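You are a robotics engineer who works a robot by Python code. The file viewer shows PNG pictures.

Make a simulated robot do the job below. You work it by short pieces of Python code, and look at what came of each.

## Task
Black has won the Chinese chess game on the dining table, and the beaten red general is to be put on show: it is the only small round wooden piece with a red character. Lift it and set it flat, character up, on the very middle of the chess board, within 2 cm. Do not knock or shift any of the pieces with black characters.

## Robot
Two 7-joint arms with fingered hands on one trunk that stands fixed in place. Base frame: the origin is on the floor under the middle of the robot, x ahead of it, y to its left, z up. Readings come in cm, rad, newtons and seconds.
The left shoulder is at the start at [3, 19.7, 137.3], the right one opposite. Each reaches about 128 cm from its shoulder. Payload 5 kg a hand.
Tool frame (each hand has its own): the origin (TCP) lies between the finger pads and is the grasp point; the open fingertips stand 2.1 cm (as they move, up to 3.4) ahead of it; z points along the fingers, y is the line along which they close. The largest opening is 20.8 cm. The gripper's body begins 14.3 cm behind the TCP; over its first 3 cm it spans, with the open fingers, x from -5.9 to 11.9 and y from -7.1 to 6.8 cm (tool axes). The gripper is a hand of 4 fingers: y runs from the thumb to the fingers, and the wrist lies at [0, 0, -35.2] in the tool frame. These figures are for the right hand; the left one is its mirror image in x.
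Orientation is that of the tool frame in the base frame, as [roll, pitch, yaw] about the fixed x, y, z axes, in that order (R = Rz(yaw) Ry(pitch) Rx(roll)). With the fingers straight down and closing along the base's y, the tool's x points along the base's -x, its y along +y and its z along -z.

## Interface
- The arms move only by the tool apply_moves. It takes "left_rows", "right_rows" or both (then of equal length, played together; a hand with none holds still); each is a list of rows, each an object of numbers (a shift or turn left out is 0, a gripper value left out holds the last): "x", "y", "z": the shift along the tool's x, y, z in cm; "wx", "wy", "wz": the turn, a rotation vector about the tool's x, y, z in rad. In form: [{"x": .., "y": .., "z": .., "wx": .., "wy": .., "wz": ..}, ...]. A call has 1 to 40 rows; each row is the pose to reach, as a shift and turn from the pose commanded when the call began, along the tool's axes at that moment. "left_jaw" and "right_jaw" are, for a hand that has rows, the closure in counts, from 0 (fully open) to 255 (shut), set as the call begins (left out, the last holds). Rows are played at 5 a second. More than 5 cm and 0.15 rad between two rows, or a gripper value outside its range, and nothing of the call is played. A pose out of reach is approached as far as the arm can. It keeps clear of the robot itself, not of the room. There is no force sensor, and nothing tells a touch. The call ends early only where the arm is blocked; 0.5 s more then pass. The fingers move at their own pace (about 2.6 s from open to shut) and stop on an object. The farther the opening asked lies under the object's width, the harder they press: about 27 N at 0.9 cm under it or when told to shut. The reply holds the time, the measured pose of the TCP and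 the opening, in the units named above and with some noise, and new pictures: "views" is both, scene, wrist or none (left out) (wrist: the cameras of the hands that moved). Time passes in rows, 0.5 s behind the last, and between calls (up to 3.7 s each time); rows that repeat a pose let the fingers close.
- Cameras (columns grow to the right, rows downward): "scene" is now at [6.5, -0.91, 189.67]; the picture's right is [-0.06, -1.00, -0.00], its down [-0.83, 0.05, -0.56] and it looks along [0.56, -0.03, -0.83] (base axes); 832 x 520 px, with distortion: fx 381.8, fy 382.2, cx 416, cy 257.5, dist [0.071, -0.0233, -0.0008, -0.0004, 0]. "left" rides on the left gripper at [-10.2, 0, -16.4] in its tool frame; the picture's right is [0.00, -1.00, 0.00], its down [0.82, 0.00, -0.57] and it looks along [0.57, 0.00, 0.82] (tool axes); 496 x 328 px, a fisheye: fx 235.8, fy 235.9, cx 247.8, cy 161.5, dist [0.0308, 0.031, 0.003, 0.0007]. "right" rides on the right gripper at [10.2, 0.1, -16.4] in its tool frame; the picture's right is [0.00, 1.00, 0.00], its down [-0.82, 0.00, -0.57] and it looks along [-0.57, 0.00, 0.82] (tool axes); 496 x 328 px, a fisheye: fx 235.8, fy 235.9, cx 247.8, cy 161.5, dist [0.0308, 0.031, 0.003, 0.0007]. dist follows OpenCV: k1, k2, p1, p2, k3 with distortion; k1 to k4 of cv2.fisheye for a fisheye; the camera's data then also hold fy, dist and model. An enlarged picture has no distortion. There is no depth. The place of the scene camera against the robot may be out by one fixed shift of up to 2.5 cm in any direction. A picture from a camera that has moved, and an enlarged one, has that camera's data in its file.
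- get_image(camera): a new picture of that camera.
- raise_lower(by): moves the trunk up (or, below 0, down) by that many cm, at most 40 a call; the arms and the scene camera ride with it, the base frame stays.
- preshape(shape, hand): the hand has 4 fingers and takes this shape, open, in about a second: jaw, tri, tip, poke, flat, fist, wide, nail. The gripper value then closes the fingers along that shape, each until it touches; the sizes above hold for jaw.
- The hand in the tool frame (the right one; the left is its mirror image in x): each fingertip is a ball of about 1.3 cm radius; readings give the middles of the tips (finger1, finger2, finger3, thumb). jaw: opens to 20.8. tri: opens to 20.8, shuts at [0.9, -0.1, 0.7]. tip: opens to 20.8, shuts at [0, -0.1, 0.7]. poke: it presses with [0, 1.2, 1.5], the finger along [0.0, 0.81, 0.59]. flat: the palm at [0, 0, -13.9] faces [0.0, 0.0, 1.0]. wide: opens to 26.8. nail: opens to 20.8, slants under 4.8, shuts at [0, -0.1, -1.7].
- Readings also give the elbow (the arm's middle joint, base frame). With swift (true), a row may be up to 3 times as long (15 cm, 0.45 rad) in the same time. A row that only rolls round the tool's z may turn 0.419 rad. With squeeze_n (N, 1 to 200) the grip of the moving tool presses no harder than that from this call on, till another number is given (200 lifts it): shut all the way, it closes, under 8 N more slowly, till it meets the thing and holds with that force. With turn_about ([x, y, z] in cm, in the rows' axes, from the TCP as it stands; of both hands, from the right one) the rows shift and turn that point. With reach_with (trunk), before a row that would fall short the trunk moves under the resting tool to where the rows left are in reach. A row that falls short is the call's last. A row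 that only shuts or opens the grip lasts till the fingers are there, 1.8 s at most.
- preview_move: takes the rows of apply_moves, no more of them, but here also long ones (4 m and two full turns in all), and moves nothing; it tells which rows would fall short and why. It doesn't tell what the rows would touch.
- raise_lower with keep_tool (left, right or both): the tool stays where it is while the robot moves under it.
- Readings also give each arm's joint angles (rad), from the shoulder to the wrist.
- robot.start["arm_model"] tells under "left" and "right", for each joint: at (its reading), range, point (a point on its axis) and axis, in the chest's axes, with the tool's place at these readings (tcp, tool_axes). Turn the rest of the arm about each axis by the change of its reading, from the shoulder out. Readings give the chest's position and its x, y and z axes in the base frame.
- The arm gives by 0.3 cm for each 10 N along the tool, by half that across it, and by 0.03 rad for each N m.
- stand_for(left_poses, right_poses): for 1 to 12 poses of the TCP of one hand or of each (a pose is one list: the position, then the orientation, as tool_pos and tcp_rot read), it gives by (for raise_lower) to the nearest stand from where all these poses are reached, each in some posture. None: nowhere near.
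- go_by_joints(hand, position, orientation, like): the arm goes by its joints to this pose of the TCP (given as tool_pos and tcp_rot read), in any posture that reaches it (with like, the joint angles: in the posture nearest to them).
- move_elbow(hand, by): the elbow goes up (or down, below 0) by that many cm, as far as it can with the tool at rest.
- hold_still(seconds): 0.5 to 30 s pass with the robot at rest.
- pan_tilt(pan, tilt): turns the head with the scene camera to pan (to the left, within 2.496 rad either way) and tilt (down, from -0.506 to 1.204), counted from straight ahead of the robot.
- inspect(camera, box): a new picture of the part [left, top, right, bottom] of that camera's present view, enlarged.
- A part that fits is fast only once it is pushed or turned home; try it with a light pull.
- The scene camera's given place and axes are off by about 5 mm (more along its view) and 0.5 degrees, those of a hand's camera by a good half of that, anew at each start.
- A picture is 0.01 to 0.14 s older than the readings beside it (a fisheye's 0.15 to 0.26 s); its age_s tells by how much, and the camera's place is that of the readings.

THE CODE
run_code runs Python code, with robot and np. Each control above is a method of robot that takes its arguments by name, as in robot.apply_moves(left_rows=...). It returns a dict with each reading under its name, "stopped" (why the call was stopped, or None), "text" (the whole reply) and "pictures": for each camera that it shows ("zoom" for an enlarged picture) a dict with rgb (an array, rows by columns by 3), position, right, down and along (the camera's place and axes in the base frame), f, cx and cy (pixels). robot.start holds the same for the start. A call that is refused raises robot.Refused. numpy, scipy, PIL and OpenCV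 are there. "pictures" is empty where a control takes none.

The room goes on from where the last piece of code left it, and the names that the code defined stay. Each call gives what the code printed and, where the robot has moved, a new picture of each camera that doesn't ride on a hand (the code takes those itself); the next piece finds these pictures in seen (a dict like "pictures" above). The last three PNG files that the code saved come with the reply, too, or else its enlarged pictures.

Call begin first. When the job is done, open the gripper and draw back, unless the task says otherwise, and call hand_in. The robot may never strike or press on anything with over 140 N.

Request:
begin()

```text
The code runs in /workdir/runs/start0.
time_s: 0.0
left_tool_pos: [70.72, 2.04, 101.94]
left_tcp_rot: [-3.141, 0.001, 3.142]
left_grip_width: 20.76
left_shape: jaw
left_fingertips: [[-3.69, 11.71, 0.74], [-0.08, 11.69, 0.79], [3.69, 11.73, 0.8], [0.01, -11.97, 0.62]]
left_joint angles: [-0.452, 0.901, -0.3, 1.634, -0.157, 0.723, 1.944]
left_elbow: [39.71, 13.55, 167.85]
right_tool_pos: [53.85, -54.48, 96.03]
right_tcp_rot: [3.139, -0.001, -3.141]
right_grip_width: 20.77
right_shape: jaw
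right_fingertips: [[3.77, 11.57, 0.9], [0.02, 11.64, 0.98], [-3.72, 11.64, 0.92], [0.02, -11.86, 0.64]]
right_joint angles: [0.466, 0.576, -0.173, 1.878, -0.391, 0.522, -1.848]
right_elbow: [29.44, -45.66, 167.73]
trunk travel left (down, up): [-22.5, 26.5]
chest position: [0.59, -0.23, 137.12]
chest axes: [[1.0, 0.0, -0.004], [0.0, 1.0, 0.0019], [0.004, -0.0019, 1.0]]
head pan, tilt: [-0.065, 0.974]
at 0 s; pictures: scene
```

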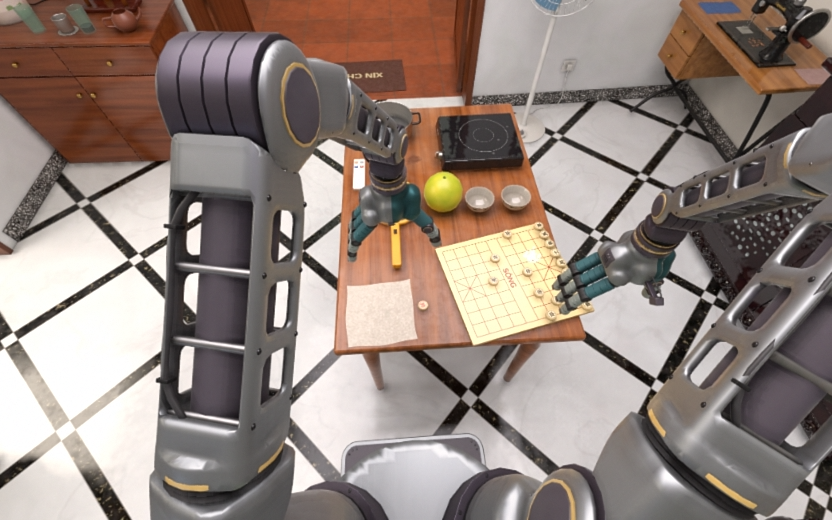

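```python
from PIL import Image
import cv2
print(robot.start.keys())
print({k:v for k,v in robot.start['pictures']['scene'].items() if k!='rgb'})
r1=robot.inspect(camera='scene',box=[425,205,605,355])
Image.fromarray(r1['pictures']['zoom']['rgb']).save('a.png')
r2=robot.inspect(camera='scene',box=[380,270,470,340])
Image.fromarray(r2['pictures']['zoom']['rgb']).save('b.png')
r3=robot.inspect(camera='scene',box=[320,90,610,360])
Image.fromarray(r3['pictures']['zoom']['rgb']).save('c.png')
for r in (r1,r2,r3): print({k:(v if k!='rgb' else v.shape) for k,v in r['pictures']['zoom'].items()})
print(r1['text'])
print(robot.start['arm_model'])
```

```text
dict_keys(['stopped', 'text', 'time_s', 'left_tool_pos', 'left_tcp_rot', 'left_grip_width', 'left_shape', 'left_fingertips', 'left_joint angles', 'left_elbow', 'right_tool_pos', 'right_tcp_rot', 'right_grip_width', 'right_shape', 'right_fingertips', 'right_joint angles', 'right_elbow', 'trunk travel left (down, up)', 'chest position', 'chest axes', 'head pan, tilt', 'pictures', 'arm_model'])
{'position': array([  6.5 ,  -0.91, 189.67]), 'right': array([-0.0641, -0.9979, -0.0016]), 'down': array([-0.8279,  0.054 , -0.5583]), 'along': array([ 0.5572, -0.0344, -0.8297]), 'f': 381.8, 'cx': 416.0, 'cy': 257.5, 'fy': 382.2, 'dist': array([ 0.071 , -0.0233, -0.0008, -0.0004,  0.    ]), 'model': 'radial', 'age_s': 0.023}
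{'position': array([  6.5 ,  -0.91, 189.67]), 'right': array([-0.0641, -0.9979, -0.0016]), 'down': array([-0.8279,  0.054 , -0.5583]), 'along': array([ 0.5572, -0.0344, -0.8297]), 'f': 1325.1, 'cx': 77.3, 'cy': 181.6, 'age_s': 0.023, 'rgb': (518, 832, 3)}
{'position': array([  6.5 ,  -0.91, 189.67]), 'right': array([-0.0641, -0.9979, -0.0016]), 'down': array([-0.8279,  0.054 , -0.5583]), 'along': array([ 0.5572, -0.0344, -0.8297]), 'f': 2838.7, 'cx': 348.9, 'cy': -92.7, 'age_s': 0.023, 'rgb': (518, 832, 3)}
{'position': array([  6.5 ,  -0.91, 189.67]), 'right': array([-0.0641, -0.9979, -0.0016]), 'down': array([-0.8279,  0.054 , -0.5583]), 'along': array([ 0.5572, -0.0344, -0.8297]), 'f': 741.9, 'cx': 323.2, 'cy': 320.4, 'age_s': 0.023, 'rgb': (518, 832, 3)}
3.47 times; it has an f, cx and cy of its own
{'left': {'at': [-0.45134, 0.90007, -0.30089, 1.6331, -0.15795, 0.72257, 1.94412], 'range': [[-2.25147, 2.25147], [-1.46608, 2.05949], [-2.56563, 2.56563], [0.03491, 2.56563], [-2.86234, 2.86234], [-2.00713, 2.00713], [-3.00197, 3.00197]], 'point': [[2.51, 13.81, -16.56], [2.45, 19.94, 0.15], [12.52, 18.41, 10.25], [38.91, 13.77, 30.8], [50.89, 9.8, 23.11], [69.54, 2.5, 0.74], [69.59, 2.48, -6.26]], 'axis': [[-0.0038, 0.3446, 0.9387], [0.4374, 0.8448, -0.3084], [-0.7021, 0.1065, -0.704], [0.2512, 0.9622, -0.1049], [-0.6212, 0.2434, 0.7449], [0.3648, 0.9311, 0.0], [-0.0072, 0.0029, 1.0]], 'slides': [False, False, False, False, False, False, False], 'tcp': [69.8, 2.39, -34.47], 'tool_axes': [[-1.0, 0.0, -0.0072], [0.0, 1.0, -0.0029], [0.0072, -0.0029, -1.0]]}, 'right': {'at': [0.466, 0.57631, -0.17261, 1.87797, -0.3913, 0.52255, -1.84918], 'range': [[-2.25147, 2.25147], [-1.46608, 2.05949], [-2.56563, 2.56563], [0.03491, 2.56563], [-2.86234, 2.86234], [-2.00713, 2.00713], [-3.00197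, 3.00197]], 'point': [[2.51, -13.36, -16.51], [2.45, -19.43, 0.22], [9.39, -26.84, 10.36], [28.46, -45.46, 31.09], [38.18, -49.96, 20.91], [52.78, -54.14, -4.99], [52.83, -54.16, -11.99]], 'axis': [[0.0038, 0.3412, -0.94], [0.4481, 0.8398, 0.3066], [0.484, -0.5162, 0.7066], [0.5705, 0.7984, 0.1925], [0.4861, -0.1393, -0.8627], [0.2749, 0.9615, -0.0004], [0.0071, -0.0024, -1.0]], 'slides': [False, False, False, False, False, False, False], 'tcp': [53.03, -54.22, -40.21], 'tool_axes': [[-1.0, 0.0001, -0.0071], [0.0001, 1.0, -0.0024], [0.0071, -0.0024, -1.0]]}}
at 0 s; pictures: a.png, b.png, c.png
```

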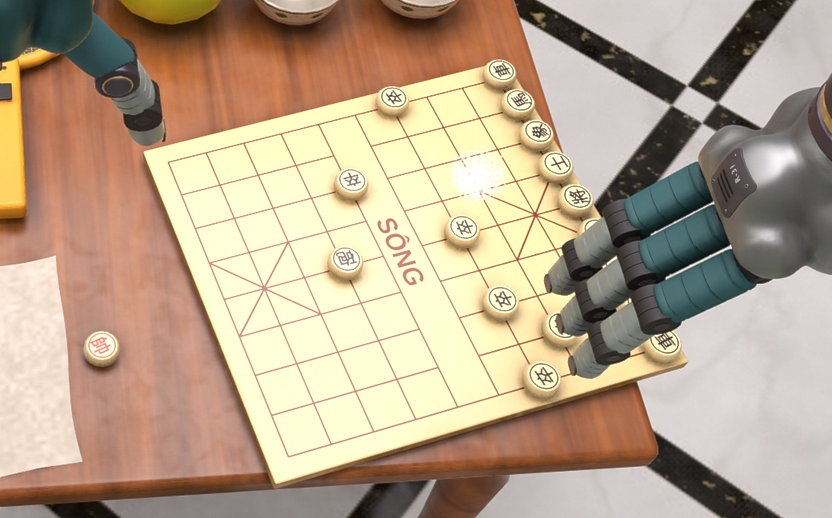

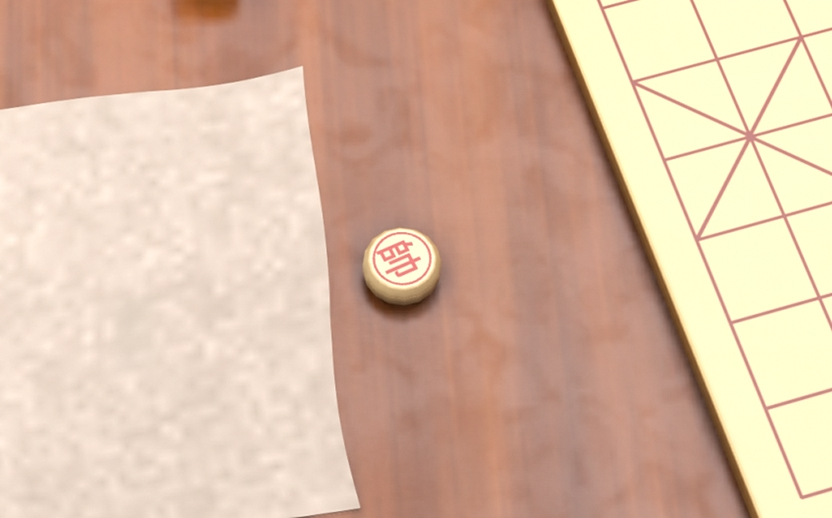

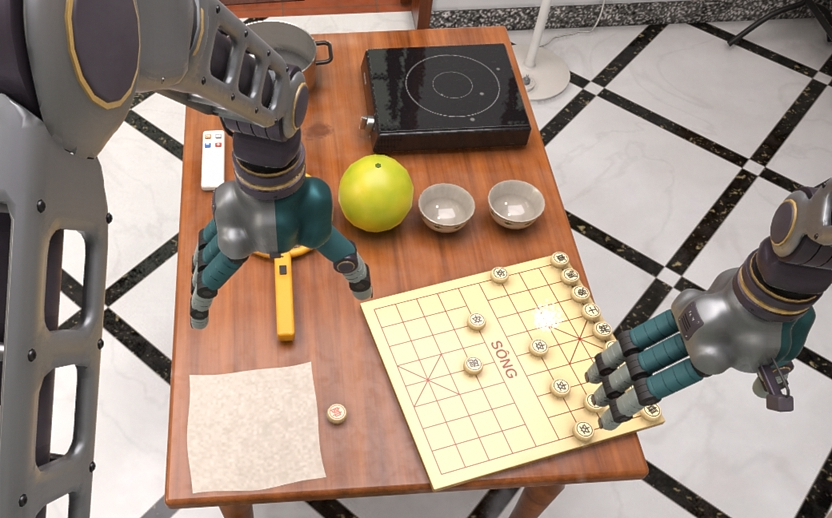

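```python
S1=r1['pictures']['zoom'];S2=r2['pictures']['zoom'];S3=r3['pictures']['zoom']
L0=robot.get_image(camera='left')['pictures']['left'];R0=robot.get_image(camera='right')['pictures']['right']
def info(p): print({k:(v if k!='rgb' else v.shape) for k,v in p.items()})
info(L0);info(R0)
def save(p,n,s=1):
    im=Image.fromarray(p['rgb'])
    if s!=1: im=im.resize((int(im.width*s),int(im.height*s)),Image.LANCZOS)
    im.save(n)
save(L0,'a.png',2);save(R0,'b.png',2)
```

```text
{'position': array([ 80.74,   1.97, 118.33]), 'right': array([ 6.1e-03, -1.0e+00, -3.0e-04]), 'down': array([-0.8195, -0.0052,  0.573 ]), 'along': array([-0.573 , -0.0032, -0.8196]), 'f': 235.8, 'cx': 247.8, 'cy': 161.5, 'fy': 235.9, 'dist': array([0.0308, 0.031 , 0.003 , 0.0007]), 'model': 'fisheye', 'age_s': 0.2, 'rgb': (328, 496, 3)}
{'position': array([ 43.67, -54.52, 112.49]), 'right': array([0.0052, 1.    , 0.0029]), 'down': array([ 0.8214, -0.006 ,  0.5703]), 'along': array([ 5.703e-01, -6.000e-04, -8.214e-01]), 'f': 235.8, 'cx': 247.8, 'cy': 161.5, 'fy': 235.9, 'dist': array([0.0308, 0.031 , 0.003 , 0.0007]), 'model': 'fisheye', 'age_s': 0.172, 'rgb': (328, 496, 3)}
at 0 s; pictures: a.png, b.png
```

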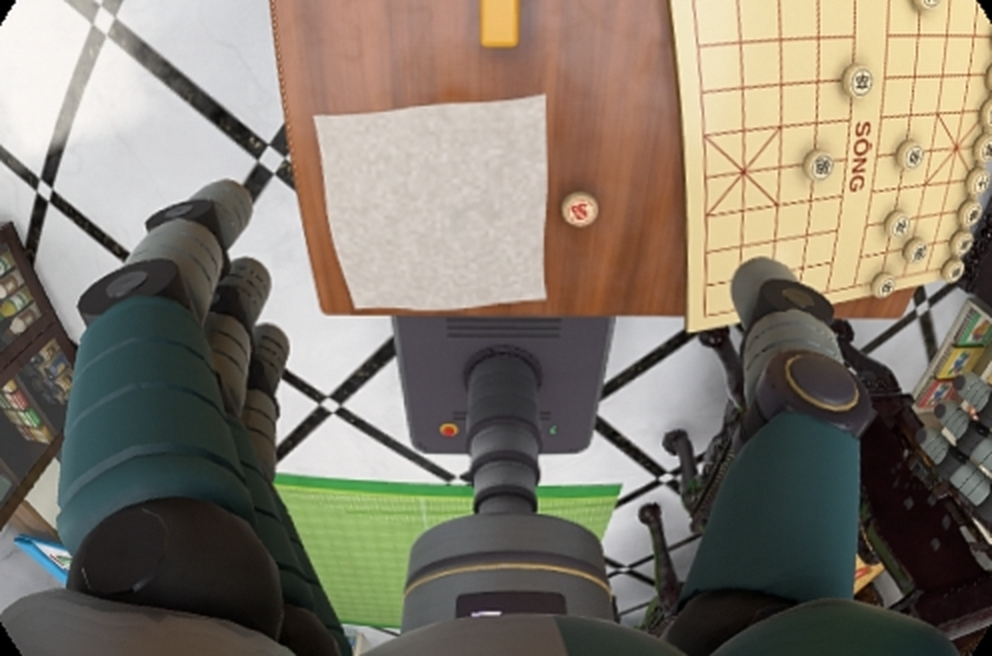

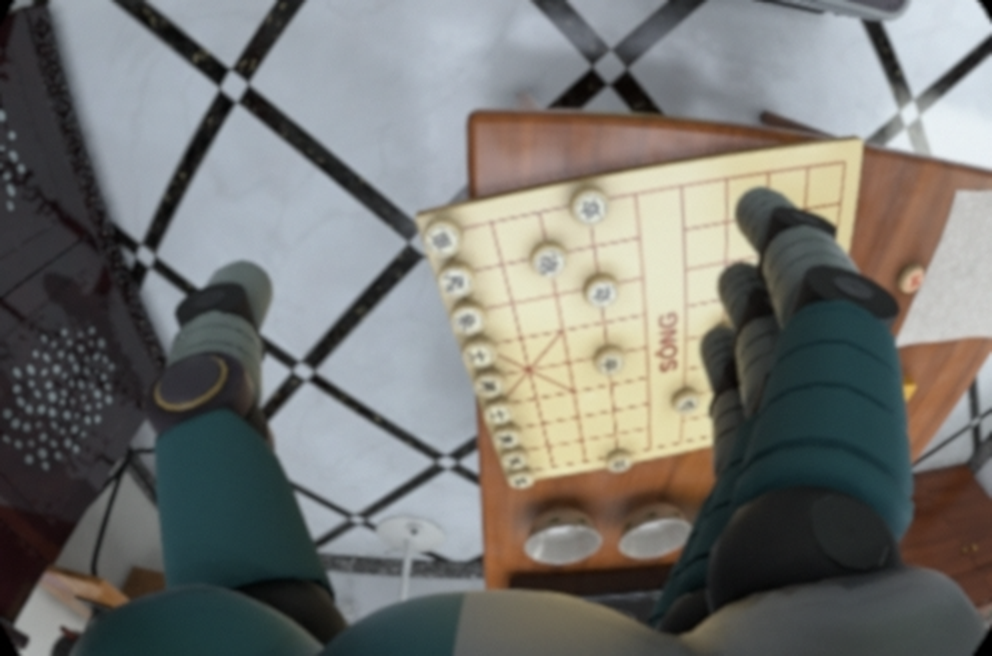

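```python
from scipy.spatial.transform import Rotation as Rot
def ray(p,u,v):
    fx=p['f'];fy=p.get('fy',fx)
    m=p.get('model')
    K=np.array([[fx,0,p['cx']],[0,fy,p['cy']],[0,0,1.]])
    pt=np.array([[[u,v]]],float)
    if m=='fisheye': x,y=cv2.fisheye.undistortPoints(pt,K,np.array(p['dist'],float))[0,0]
    elif m=='radial': x,y=cv2.undistortPoints(pt,K,np.array(p['dist'],float))[0,0]
    else: x,y=(u-p['cx'])/fx,(v-p['cy'])/fy
    d=x*p['right']+y*p['down']+p['along']
    return np.array(p['position'],float),d/np.linalg.norm(d)
def proj(p,P):
    d=np.array(P,float)-p['position']
    c=np.array([d@p['right'],d@p['down'],d@p['along']])
    fx=p['f'];fy=p.get('fy',fx);m=p.get('model')
    K=np.array([[fx,0,p['cx']],[0,fy,p['cy']],[0,0,1.]])
    if m=='fisheye': return cv2.fisheye.projectPoints(c.reshape(1,1,3),np.zeros(3),np.zeros(3),K,np.array(p['dist'],float))[0][0,0]
    if m=='radial': return cv2.projectPoints(c.reshape(1,1,3),np.zeros(3),np.zeros(3),K,np.array(p['dist'],float))[0][0,0]
    return np.array([fx*c[0]/c[2]+p['cx'],fy*c[1]/c[2]+p['cy']])
def tri(rs):
    A=np.zeros((3,3));b=np.zeros(3)
    for o,d in rs:
        M=np.eye(3)-np.outer(d,d);A+=M;b+=M@o
    P=np.linalg.solve(A,b)
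    return P,[round(float(np.linalg.norm(np.cross(P-o,d))),2) for o,d in rs]
def onz(p,u,v,z):
    o,d=ray(p,u,v);return o+d*(z-o[2])/d[2]
np.set_printoptions(precision=2,suppress=True)
def h(u,v): return ((u+.5)/2-.5,(v+.5)/2-.5)
pts={'gen':[(S2,402,259),(L0,*h(580,210)),(R0,*h(913,279))],
'cornerNL':[(S1,276,484),(L0,*h(688,331)),(R0,*h(864,140))],
'palR':[(S1,535,214),(L0,*h(957,147)),(R0,*h(529,371))],
'palL':[(S1,265,288),(L0,*h(744,171))],
'p1':[(S1,351,181),(L0,*h(860,79)),(R0,*h(685,403))],
'p2':[(S1,462,228),(L0,*h(912,155)),(R0,*h(609,363))],
'p3':[(S1,501,299),(L0,*h(900,224)),(R0,*h(602,294))],
'p4':[(S1,543,377),(L0,*h(885,286)),(R0,*h(591,207))],
'can':[(S1,345,260),(L0,*h(821,165))],
}
for k,v in pts.items():
    rs=[ray(*a) for a in v]
    print(k,tri(rs), tri(rs[1:]) if len(rs)>2 else '')
```

```text
gen (array([64.02, -6.53, 75.16]), [0.36, 0.23, 0.32]) (array([63.93, -6.3 , 74.93]), [0.15, 0.15])
cornerNL (array([ 49.4 , -21.13,  75.31]), [0.3, 0.28, 0.28]) (array([ 49.47, -20.9 ,  75.26]), [0.21, 0.21])
palR (array([ 75.89, -51.54,  75.45]), [0.48, 0.18, 0.54]) (array([ 75.86, -51.31,  75.32]), [0.32, 0.32])
palL (array([ 69.43, -23.16,  75.16]), [0.21, 0.21]) 
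p1 (array([ 80.45, -33.4 ,  76.37]), [0.43, 0.16, 0.53]) (array([ 80.37, -33.24,  76.2 ]), [0.32, 0.32])
p2 (array([ 74.03, -43.42,  76.52]), [0.43, 0.14, 0.46]) (array([ 73.98, -43.25,  76.37]), [0.26, 0.26])
p3 (array([ 65.8 , -45.29,  76.65]), [0.42, 0.23, 0.49]) (array([ 65.78, -45.08,  76.5 ]), [0.31, 0.31])
p4 (array([ 57.4 , -47.14,  76.73]), [0.42, 0.27, 0.46]) (array([ 57.4 , -46.92,  76.56]), [0.29, 0.29])
can (array([ 71.39, -31.34,  76.41]), [0.14, 0.14])
at 0 s; pictures: none, as the robot has not moved
```

```python
st={}
def upd(r):
    for k,v in r.items():
        if k not in('pictures','text'): st[k]=v
    return r
upd(robot.start)
def show(r,hand='left'):
    print('stopped',r['stopped'],'t',r.get('time_s'))
    for k in ('tool_pos','tcp_rot','grip_width','fingertips','joint angles','elbow'):
        print(' ',k,r.get(hand+'_'+k))
r=upd(robot.preshape(shape='nail',hand='left'));print(r['text'])
for j in (150,190,205):
    r=upd(robot.apply_moves(left_rows=[{}]*6,left_jaw=j,views='wrist'));print(j);show(r)
save(r['pictures']['left'],'a.png',2)
```

```text
time_s: 0.9
left_tool_pos: [70.71, 2.04, 101.97]
left_tcp_rot: [3.138, -0.002, 3.141]
left_grip_width: 20.77
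left_shape: nail
left_fingertips: [[-3.67, 16.29, -1.89], [-0.08, 11.69, 0.79], [3.73, 16.26, -1.84], [0.01, -11.97, 0.62]]
left_joint angles: [-0.452, 0.901, -0.302, 1.632, -0.159, 0.726, 1.944]
left_elbow: [39.42, 13.63, 167.96]
right_tool_pos: [53.83, -54.48, 96.02]
right_tcp_rot: [3.139, -0.001, -3.141]
right_grip_width: 20.77
right_shape: jaw
right_fingertips: [[3.77, 11.57, 0.9], [0.02, 11.64, 0.98], [-3.72, 11.64, 0.92], [0.02, -11.86, 0.64]]
right_joint angles: [0.466, 0.578, -0.171, 1.876, -0.391, 0.525, -1.85]
right_elbow: [29.16, -45.81, 168.08]
trunk travel left (down, up): [-22.5, 26.5]
chest position: [0.57, -0.24, 137.12]
chest axes: [[1.0, 0.0, -0.004], [0.0, 1.0, 0.0019], [0.004, -0.0019, 1.0]]
head pan, tilt: [-0.065, 0.974]
150
stopped None t 5.3
  tool_pos [70.53, 2.11, 102.11]
  tcp_rot [3.14, -0.002, 3.141]
  grip_width 8.58
  fingertips [[-3.74, 16.12, -1.61], [-0.05, 5.43, 0.72], [3.75, 16.2, -1.74], [-0.01, -5.94, 0.51]]
  joint angles [-0.452, 0.895, -0.302, 1.635, -0.159, 0.724, 1.943]
  elbow [39.44, 13.48, 167.95]
190
stopped None t 7.7
  tool_pos [70.53, 2.11, 102.09]
  tcp_rot [3.14, -0.002, 3.141]
  grip_width 5.37
  fingertips [[-3.69, 16.27, -1.89], [-0.08, 3.97, -1.0], [3.68, 16.5, -1.91], [-0.01, -4.23, -1.28]]
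  joint angles [-0.452, 0.897, -0.302, 1.635, -0.159, 0.724, 1.944]
  elbow [39.44, 13.48, 167.95]
205
stopped None t 9.7
  tool_pos [70.53, 2.11, 102.09]
  tcp_rot [3.14, -0.002, 3.141]
  grip_width 4.06
  fingertips [[-3.71, 16.41, -1.95], [-0.01, 3.32, -1.6], [3.64, 16.41, -1.98], [0.0, -3.55, -1.81]]
  joint angles [-0.452, 0.897, -0.302, 1.635, -0.159, 0.724, 1.944]
  elbow [39.44, 13.48, 167.95]
at 10 s; pictures: scene, a.png
```

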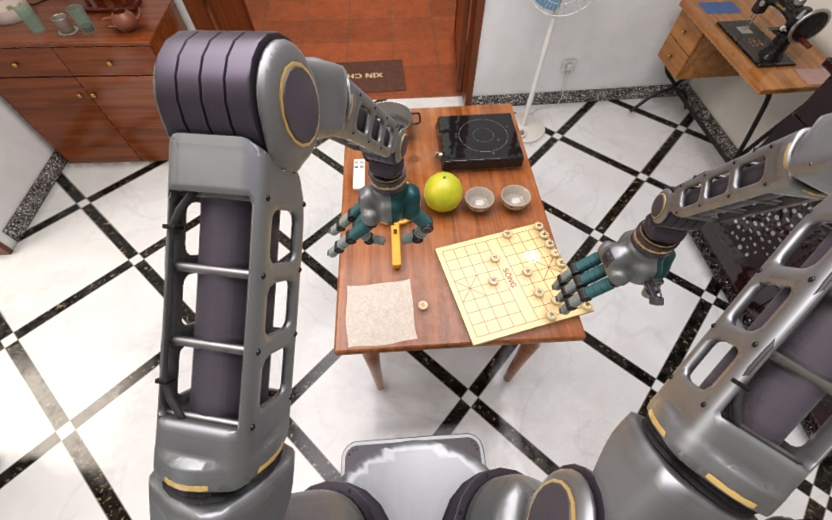

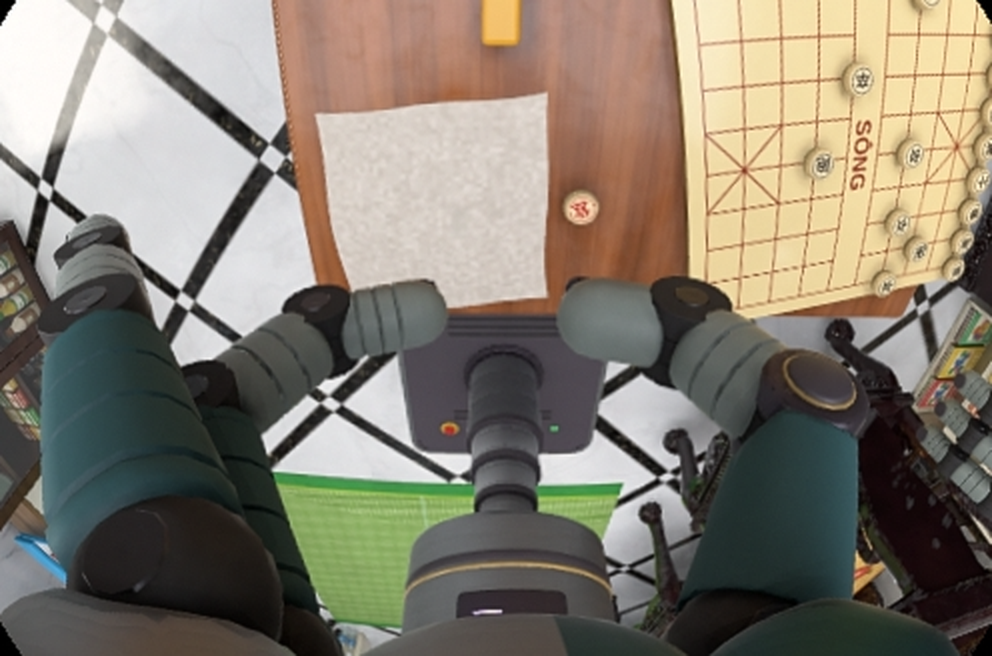

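```python
def pose(hand):
    return np.array(st[hand+'_tool_pos'],float),Rot.from_euler('xyz',st[hand+'_tcp_rot'])
def Rdown(deg,tilt=0):
    a=np.radians(deg);y=np.array([np.cos(a),np.sin(a),0]);z=np.array([0,0,-1.]);x=np.cross(y,z)
    return Rot.from_matrix(np.c_[x,y,z])*Rot.from_rotvec([np.radians(tilt),0,0])
def rows_to(hand,P,R=None,step=2.5,astep=0.1,hold=1):
    p0,R0_=pose(hand)
    d=R0_.inv().apply(np.array(P,float)-p0)
    w=(R0_.inv()*R).as_rotvec() if R is not None else np.zeros(3)
    n=int(max(1,np.ceil(np.linalg.norm(d)/step),np.ceil(np.linalg.norm(w)/astep)))
    rows=[dict(zip(('x','y','z','wx','wy','wz'),map(float,np.r_[d,w]*(i/n)))) for i in range(1,n+1)]
    return rows+[rows[-1]]*hold
def go(hand,P,R=None,step=2.5,astep=0.1,hold=1,views='wrist',**kw):
    rows=rows_to(hand,P,R,step,astep,hold)
    r=upd(robot.apply_moves(**{hand+'_rows':rows},views=views,**kw));show(r,hand);return r
zn=robot.inspect(camera='scene',box=[320,180,450,270])['pictures']['zoom'];save(zn,'a.png')
r=upd(robot.preshape(shape='tip',hand='left'));show(r)
print(robot.preview_move(left_rows=rows_to('left',[64,-6.4,95],Rdown(0)))['text'])
r=go('left',[64,-6.4,95],Rdown(0),left_jaw=190,hold=3)
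L1=robot.get_image(camera='left')['pictures']['left'];save(L1,'b.png',2)
zt=robot.inspect(camera='scene',box=[350,190,500,330])['pictures']['zoom'];save(zt,'c.png')
```

```text
stopped None t 10.6
  tool_pos [70.53, 2.1, 102.09]
  tcp_rot [3.14, -0.002, 3.141]
  grip_width 19.41
  fingertips [[-3.71, 16.41, -1.95], [-0.07, 11.51, 0.83], [3.64, 16.41, -1.98], [0.05, -11.7, 0.63]]
  joint angles [-0.452, 0.897, -0.302, 1.635, -0.159, 0.726, 1.944]
  elbow [39.44, 13.48, 167.95]
every row is in reach
left fingertips at the last pose, as now bent (base frame): [[80.4, -10.1, 97.0], [75.7, -6.4, 94.2], [80.4, -2.7, 97.0], [52.2, -6.4, 94.3]]
stopped None t 14.8
  tool_pos [64.11, -6.39, 95.01]
  tcp_rot [-3.141, 0.006, 1.571]
  grip_width 5.31
  fingertips [[-3.72, 16.04, -1.69], [-0.02, 3.91, 0.79], [3.64, 16.41, -1.98], [0.0, -4.19, 0.48]]
  joint angles [-0.321, 0.976, 0.033, 1.737, -0.616, 0.639, 0.878]
  elbow [42.76, 15.01, 163.61]
at 15 s; pictures: scene, a.png, b.png, c.png
```

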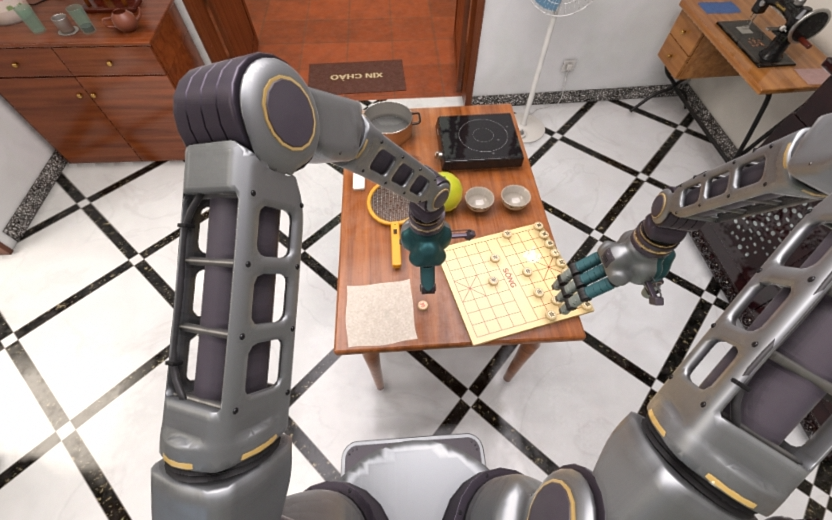

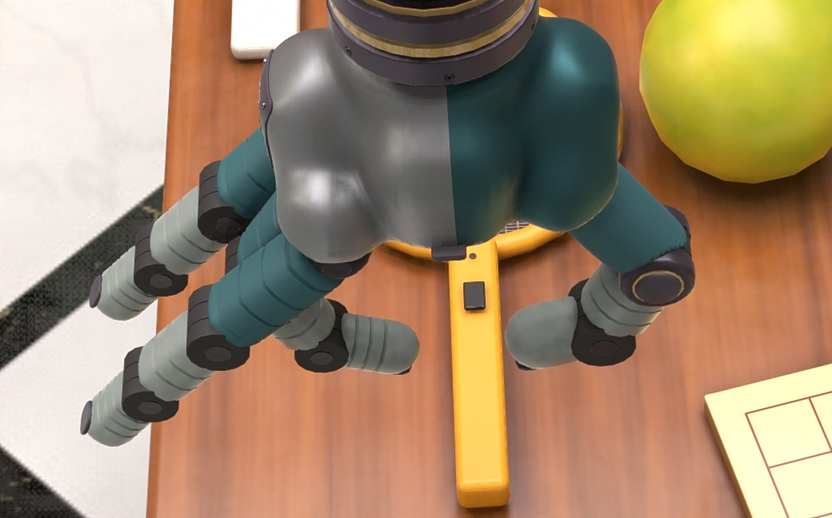

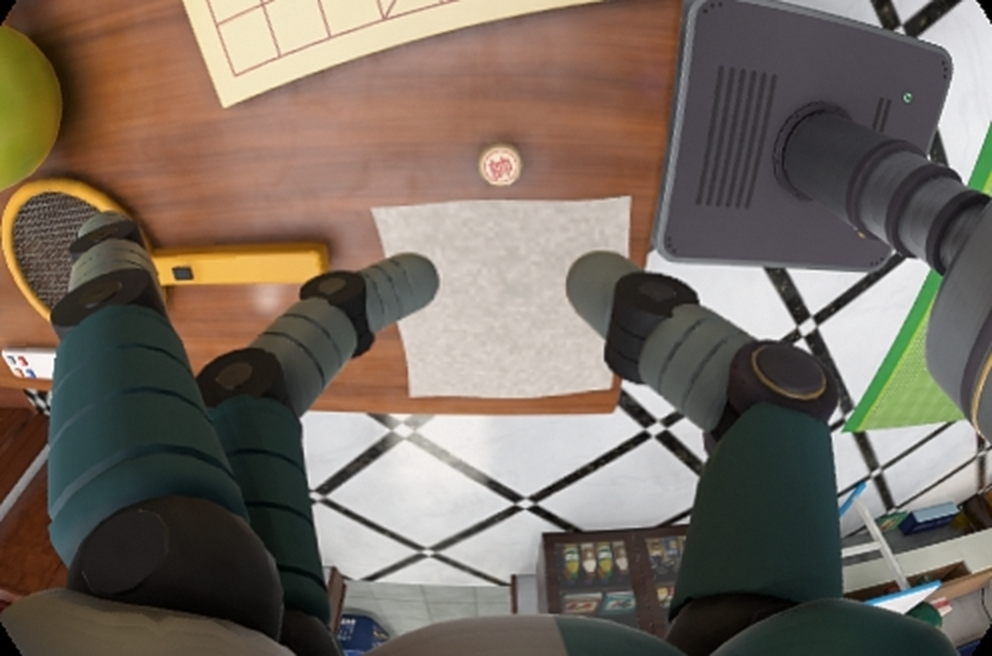

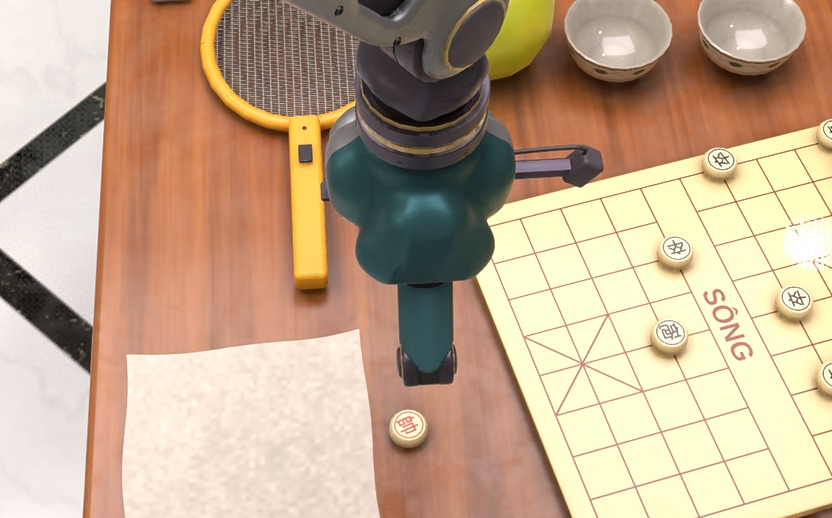

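```python
r=go('right',[45,-66,108],views='none')
ZL1=robot.inspect(camera='left',box=[190,40,310,120])['pictures']['zoom'];info(ZL1)
r=go('left',[64,-6.4,84],Rdown(0),hold=3)
L2=robot.get_image(camera='left')['pictures']['left'];save(L2,'a.png',2)
u,v=proj(L2,[64,-6.4,75]);
ZL2=robot.inspect(camera='left',box=[int(u-60),int(v-40),int(u+60),int(v+40)])['pictures']['zoom'];info(ZL2)
save(ZL1,'b.png',2);save(ZL2,'c.png',2)
```

```text
stopped None t 17.8
  tool_pos [44.73, -65.93, 108.28]
  tcp_rot [3.139, -0.001, -3.141]
  grip_width 20.77
  fingertips [[3.77, 11.57, 0.9], [0.02, 11.64, 0.98], [-3.72, 11.64, 0.92], [0.02, -11.86, 0.64]]
  joint angles [0.686, 0.332, -0.115, 1.854, -0.312, 0.728, -2.15]
  elbow [18.02, -46.72, 174.08]
{'position': array([ 63.86, -16.75, 111.42]), 'right': array([-1., -0.,  0.]), 'down': array([-0.  ,  0.82,  0.57]), 'along': array([-0.  ,  0.57, -0.82]), 'f': 879.1, 'cx': 238.2, 'cy': 577.0, 'age_s': 0.184, 'rgb': (496, 496, 3)}
stopped None t 19.5
  tool_pos [64.03, -6.43, 83.92]
  tcp_rot [-3.14, -0.006, 1.571]
  grip_width 5.31
  fingertips [[-3.67, 16.14, -1.62], [-0.02, 3.91, 0.79], [3.64, 16.41, -1.98], [0.0, -4.19, 0.48]]
  joint angles [-0.318, 1.162, -0.03, 1.667, -0.668, 0.513, 0.922]
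  elbow [46.56, 11.76, 156.22]
{'position': array([ 64.05, -16.92, 100.15]), 'right': array([-1.  , -0.01, -0.  ]), 'down': array([-0.01,  0.82,  0.58]), 'along': array([-0.  ,  0.58, -0.82]), 'f': 911.9, 'cx': 247.1, 'cy': 459.0, 'age_s': 0.184, 'rgb': (496, 496, 3)}
at 20 s; pictures: scene, a.png, b.png, c.png
```

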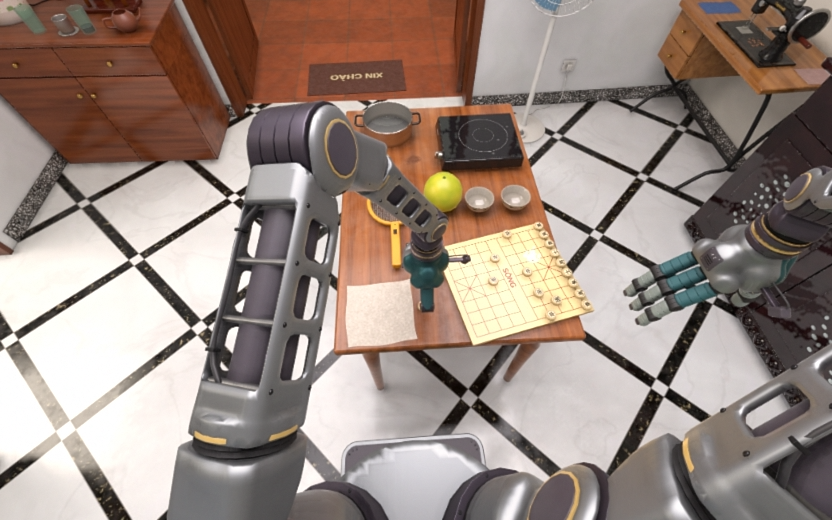

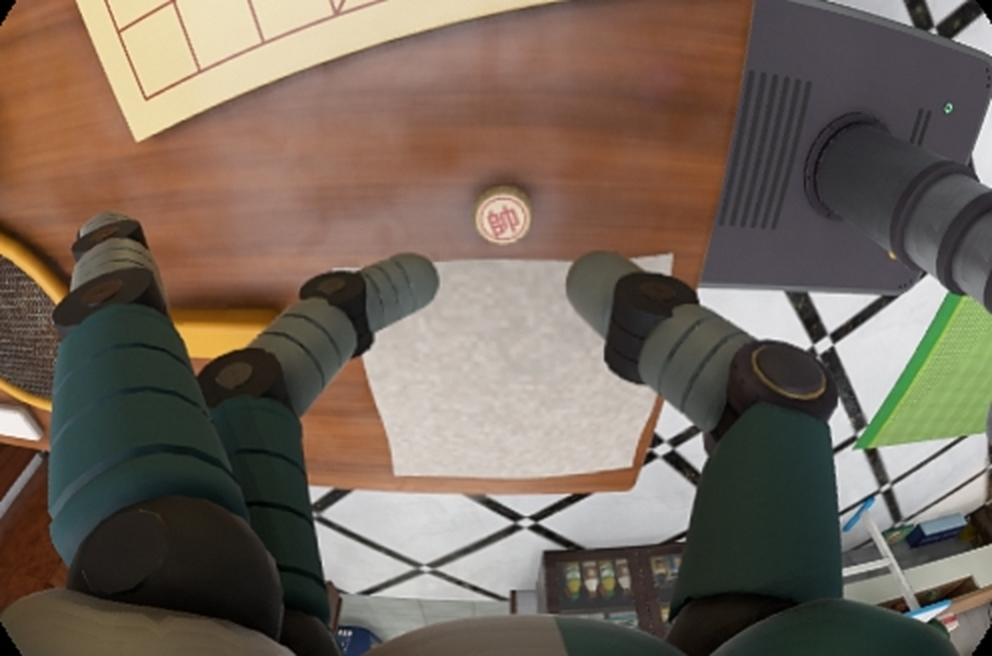

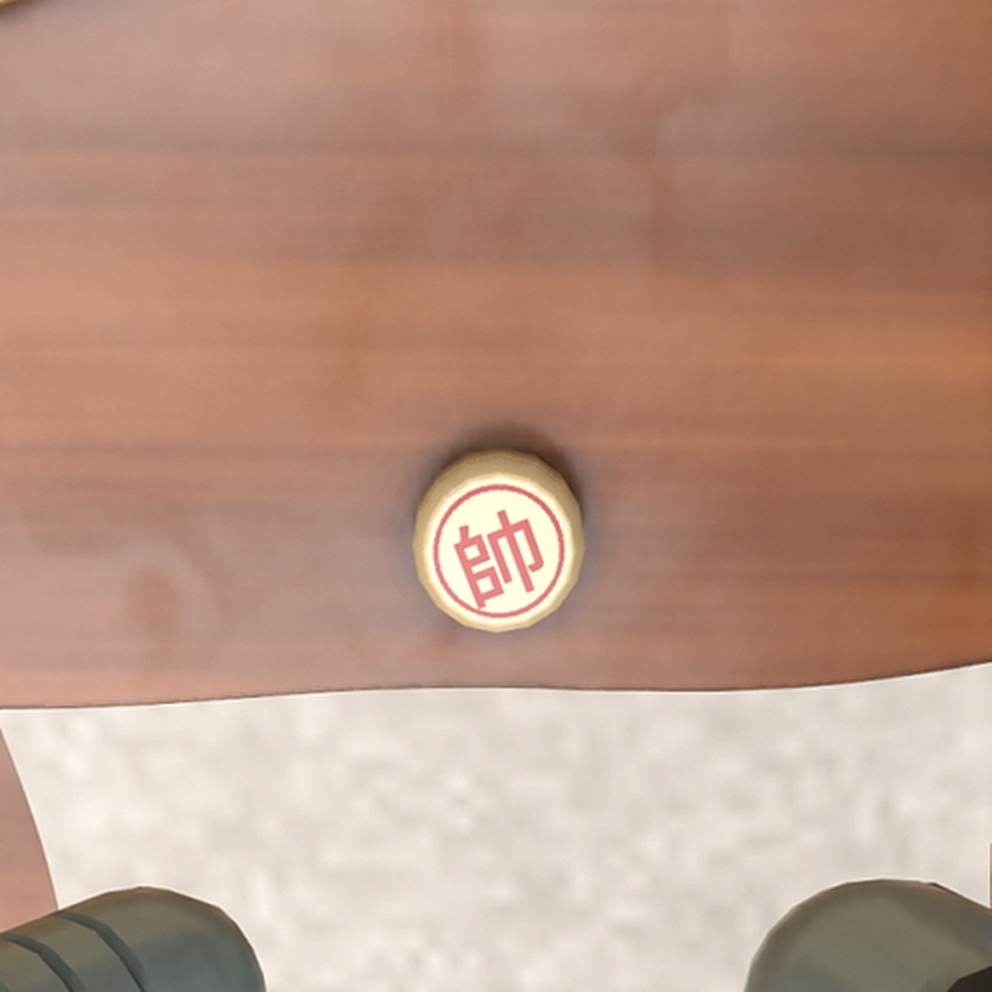

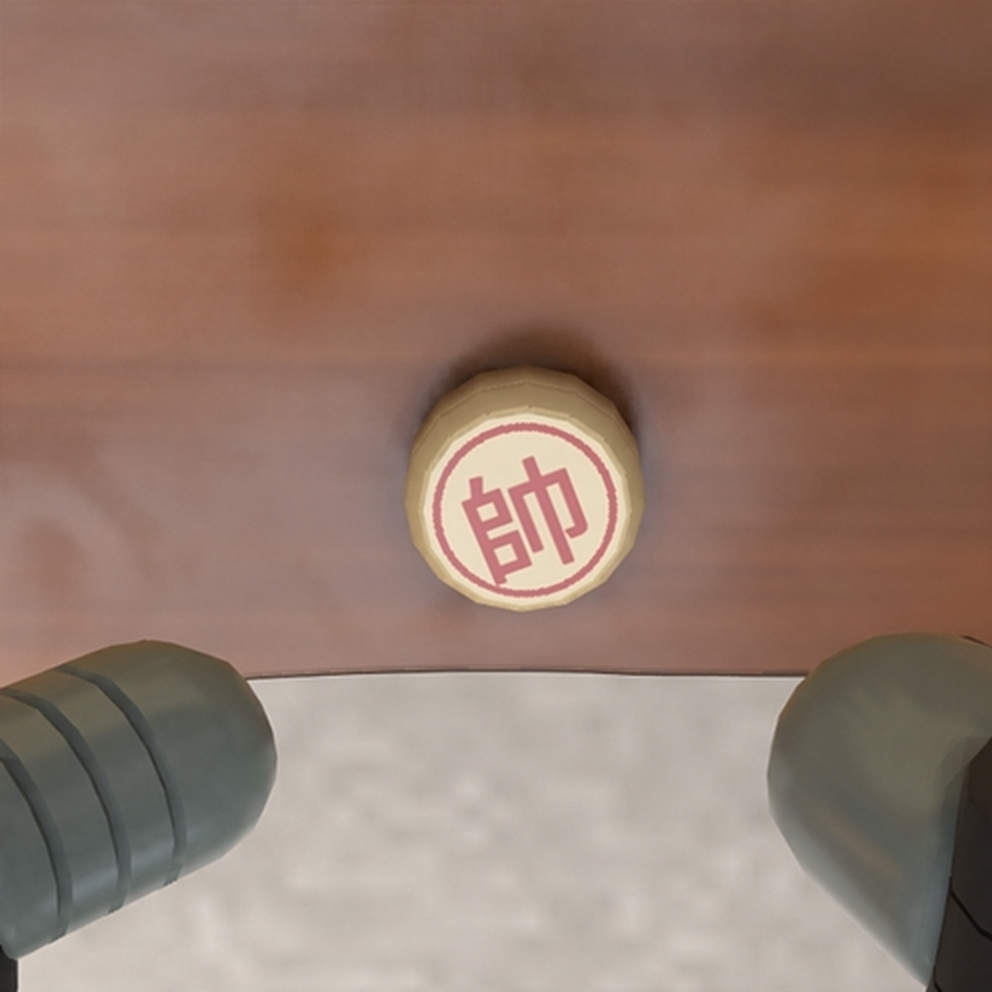

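```python
rs=[ray(ZL1,*h(499,551)),ray(ZL2,*h(525,511)),ray(L0,*h(580,210)),ray(R0,*h(913,279)),ray(S2,402,259)]
print(tri(rs),tri(rs[:3]),tri(rs[:4]),tri(rs[:2]))
for z in (74.8,75.1,75.4): print(z,[ (o+d*(z-o[2])/d[2])[:2] for o,d in rs])
print('diam',np.linalg.norm(onz(ZL2,*h(405,495),74.6)-onz(ZL2,*h(645,495),74.6)),np.linalg.norm(onz(ZL1,*h(413,542),74.6)-onz(ZL1,*h(585,542),74.6)))
print('ring',np.linalg.norm(onz(ZL2,*h(436,511),75.1)-onz(ZL2,*h(614,511),75.1)),np.linalg.norm(onz(ZL1,*h(435,551),75.1)-onz(ZL1,*h(563,551),75.1)))
print('cloth1',tri([ray(L0,*h(546,94)),ray(L1,*h(371,208)),ray(S2,303,66)]))
print('cloth2',tri([ray(L0,*h(546,299)),ray(L1,*h(630,196)),ray(L2,*h(673,254)),ray(S2,360,509)]))
print('board corner',tri([ray(L1,*h(225,107)),ray(L2,*h(139,142)),ray(S1,144,152)]))
print('grid corner',tri([ray(L1,*h(235,76)),ray(L2,*h(146,99)),ray(S1,168,162)]))
for z in (73.7,74,74.3): print(z,onz(ZL2,*h(525,366),z))
REF=robot.inspect(camera='scene',box=[425,205,605,355])['pictures']['zoom'];save(REF,'a.png',1.5)
REF2=robot.inspect(camera='scene',box=[470,245,550,305])['pictures']['zoom'];save(REF2,'b.png')
```

```text
(array([63.77, -6.58, 75.23]), [0.45, 0.16, 0.45, 0.11, 0.47]) (array([63.57, -6.36, 74.31]), [0.26, 0.16, 0.28]) (array([63.67, -6.42, 74.9 ]), [0.36, 0.07, 0.36, 0.2]) (array([63.47, -6.73, 75.62]), [0.14, 0.14])
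74.8 [array([63.32, -6.5 ]), array([63.6 , -6.38]), array([64.02, -6.4 ]), array([63.89, -6.01]), array([64.44, -6.84])]
75.1 [array([63.32, -6.58]), array([63.6 , -6.51]), array([64.13, -6.34]), array([63.73, -6.4 ]), array([64.29, -6.82])]
75.4 [array([63.33, -6.67]), array([63.61, -6.63]), array([64.25, -6.28]), array([63.57, -6.78]), array([64.14, -6.81])]
diam 3.534318900936793 3.5279392568275623
ring 2.583713352520932 2.597181550197197
cloth1 (array([74.96, -2.79, 73.89]), [0.25, 0.46, 0.38])
cloth2 (array([52.8 , -4.03, 74.03]), [0.4, 0.33, 0.11, 0.26])
board corner (array([ 85.67, -12.85,  75.73]), [0.32, 0.23, 0.52])
grid corner (array([ 84.06, -15.23,  76.07]), [0.27, 0.21, 0.48])
73.7 [63.61 -8.17 73.7 ]
74 [63.62 -8.27 74.  ]
74.3 [63.62 -8.37 74.3 ]
at 20 s; pictures: a.png, b.png
```

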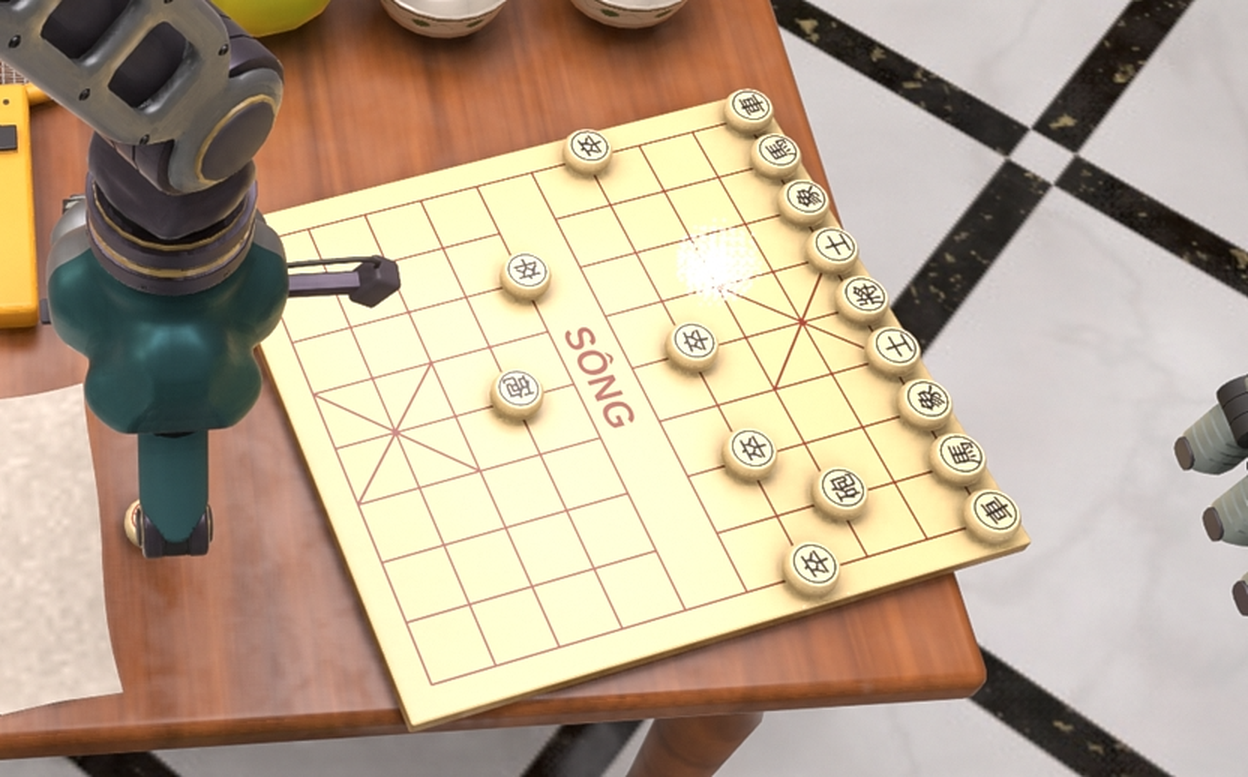

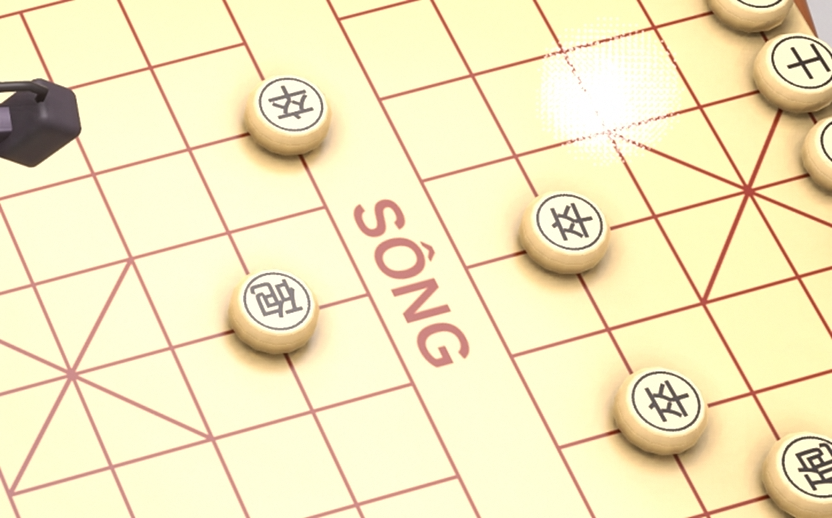

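```python
from PIL import ImageDraw
def tips(hand='left'):
    p,R=pose(hand);return p+R.apply(np.array(st[hand+'_fingertips']))
def overlay(p,name,balls=(),marks=(),s=2):
    im=Image.fromarray(p['rgb']).resize((int(p['rgb'].shape[1]*s),int(p['rgb'].shape[0]*s)),Image.LANCZOS);d=ImageDraw.Draw(im)
    for B in balls:
        n=B-p['position'];n/=np.linalg.norm(n);a=np.cross(n,[0.3,0.5,0.1]);a/=np.linalg.norm(a);b=np.cross(n,a)
        q=[tuple((proj(p,B+1.3*(np.cos(t)*a+np.sin(t)*b))+.5)*s-.5) for t in np.linspace(0,2*np.pi,40)]
        d.line(q,fill=(0,255,0),width=1)
    for M in marks:
        u,v=(proj(p,M)+.5)*s-.5;d.line([u-6,v,u+6,v],fill=(0,0,255));d.line([u,v-6,u,v+6],fill=(0,0,255))
    im.save(name)
def zoomat(cam,P,hw=60,hh=40):
    p=robot.get_image(camera=cam)['pictures'][cam];u,v=proj(p,P)
    return robot.inspect(camera=cam,box=[int(u-hw),int(v-hh),int(u+hw),int(v+hh)])['pictures']['zoom']
RG=Rdown(0,-2.5)
r=go('left',[64.0,-6.55,78.2],RG,step=1.5,hold=3)
print(tips())
Z3=zoomat('left',[63.9,-6.5,75.5],70,50);overlay(Z3,'a.png',tips()[[1,3]],[[63.85,-6.55,75.2]])
ZR=zoomat('right',[63.9,-6.5,76],30,20);save(ZR,'b.png',2)
```

```text
stopped None t 21.0
  tool_pos [63.96, -6.57, 78.22]
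  tcp_rot [3.092, 0.005, 1.573]
  grip_width 5.31
  fingertips [[-3.67, 16.14, -1.62], [-0.02, 3.91, 0.79], [3.64, 16.41, -1.98], [0.0, -4.19, 0.48]]
  joint angles [-0.361, 1.255, -0.115, 1.663, -0.702, 0.367, 0.99]
  elbow [46.67, 8.37, 152.81]
[[ 80.01 -10.19  80.66]
 [ 67.9   -6.58  77.62]
 [ 80.24  -2.88  80.99]
 [ 59.8   -6.58  77.53]]
at 21 s; pictures: scene, a.png, b.png
```

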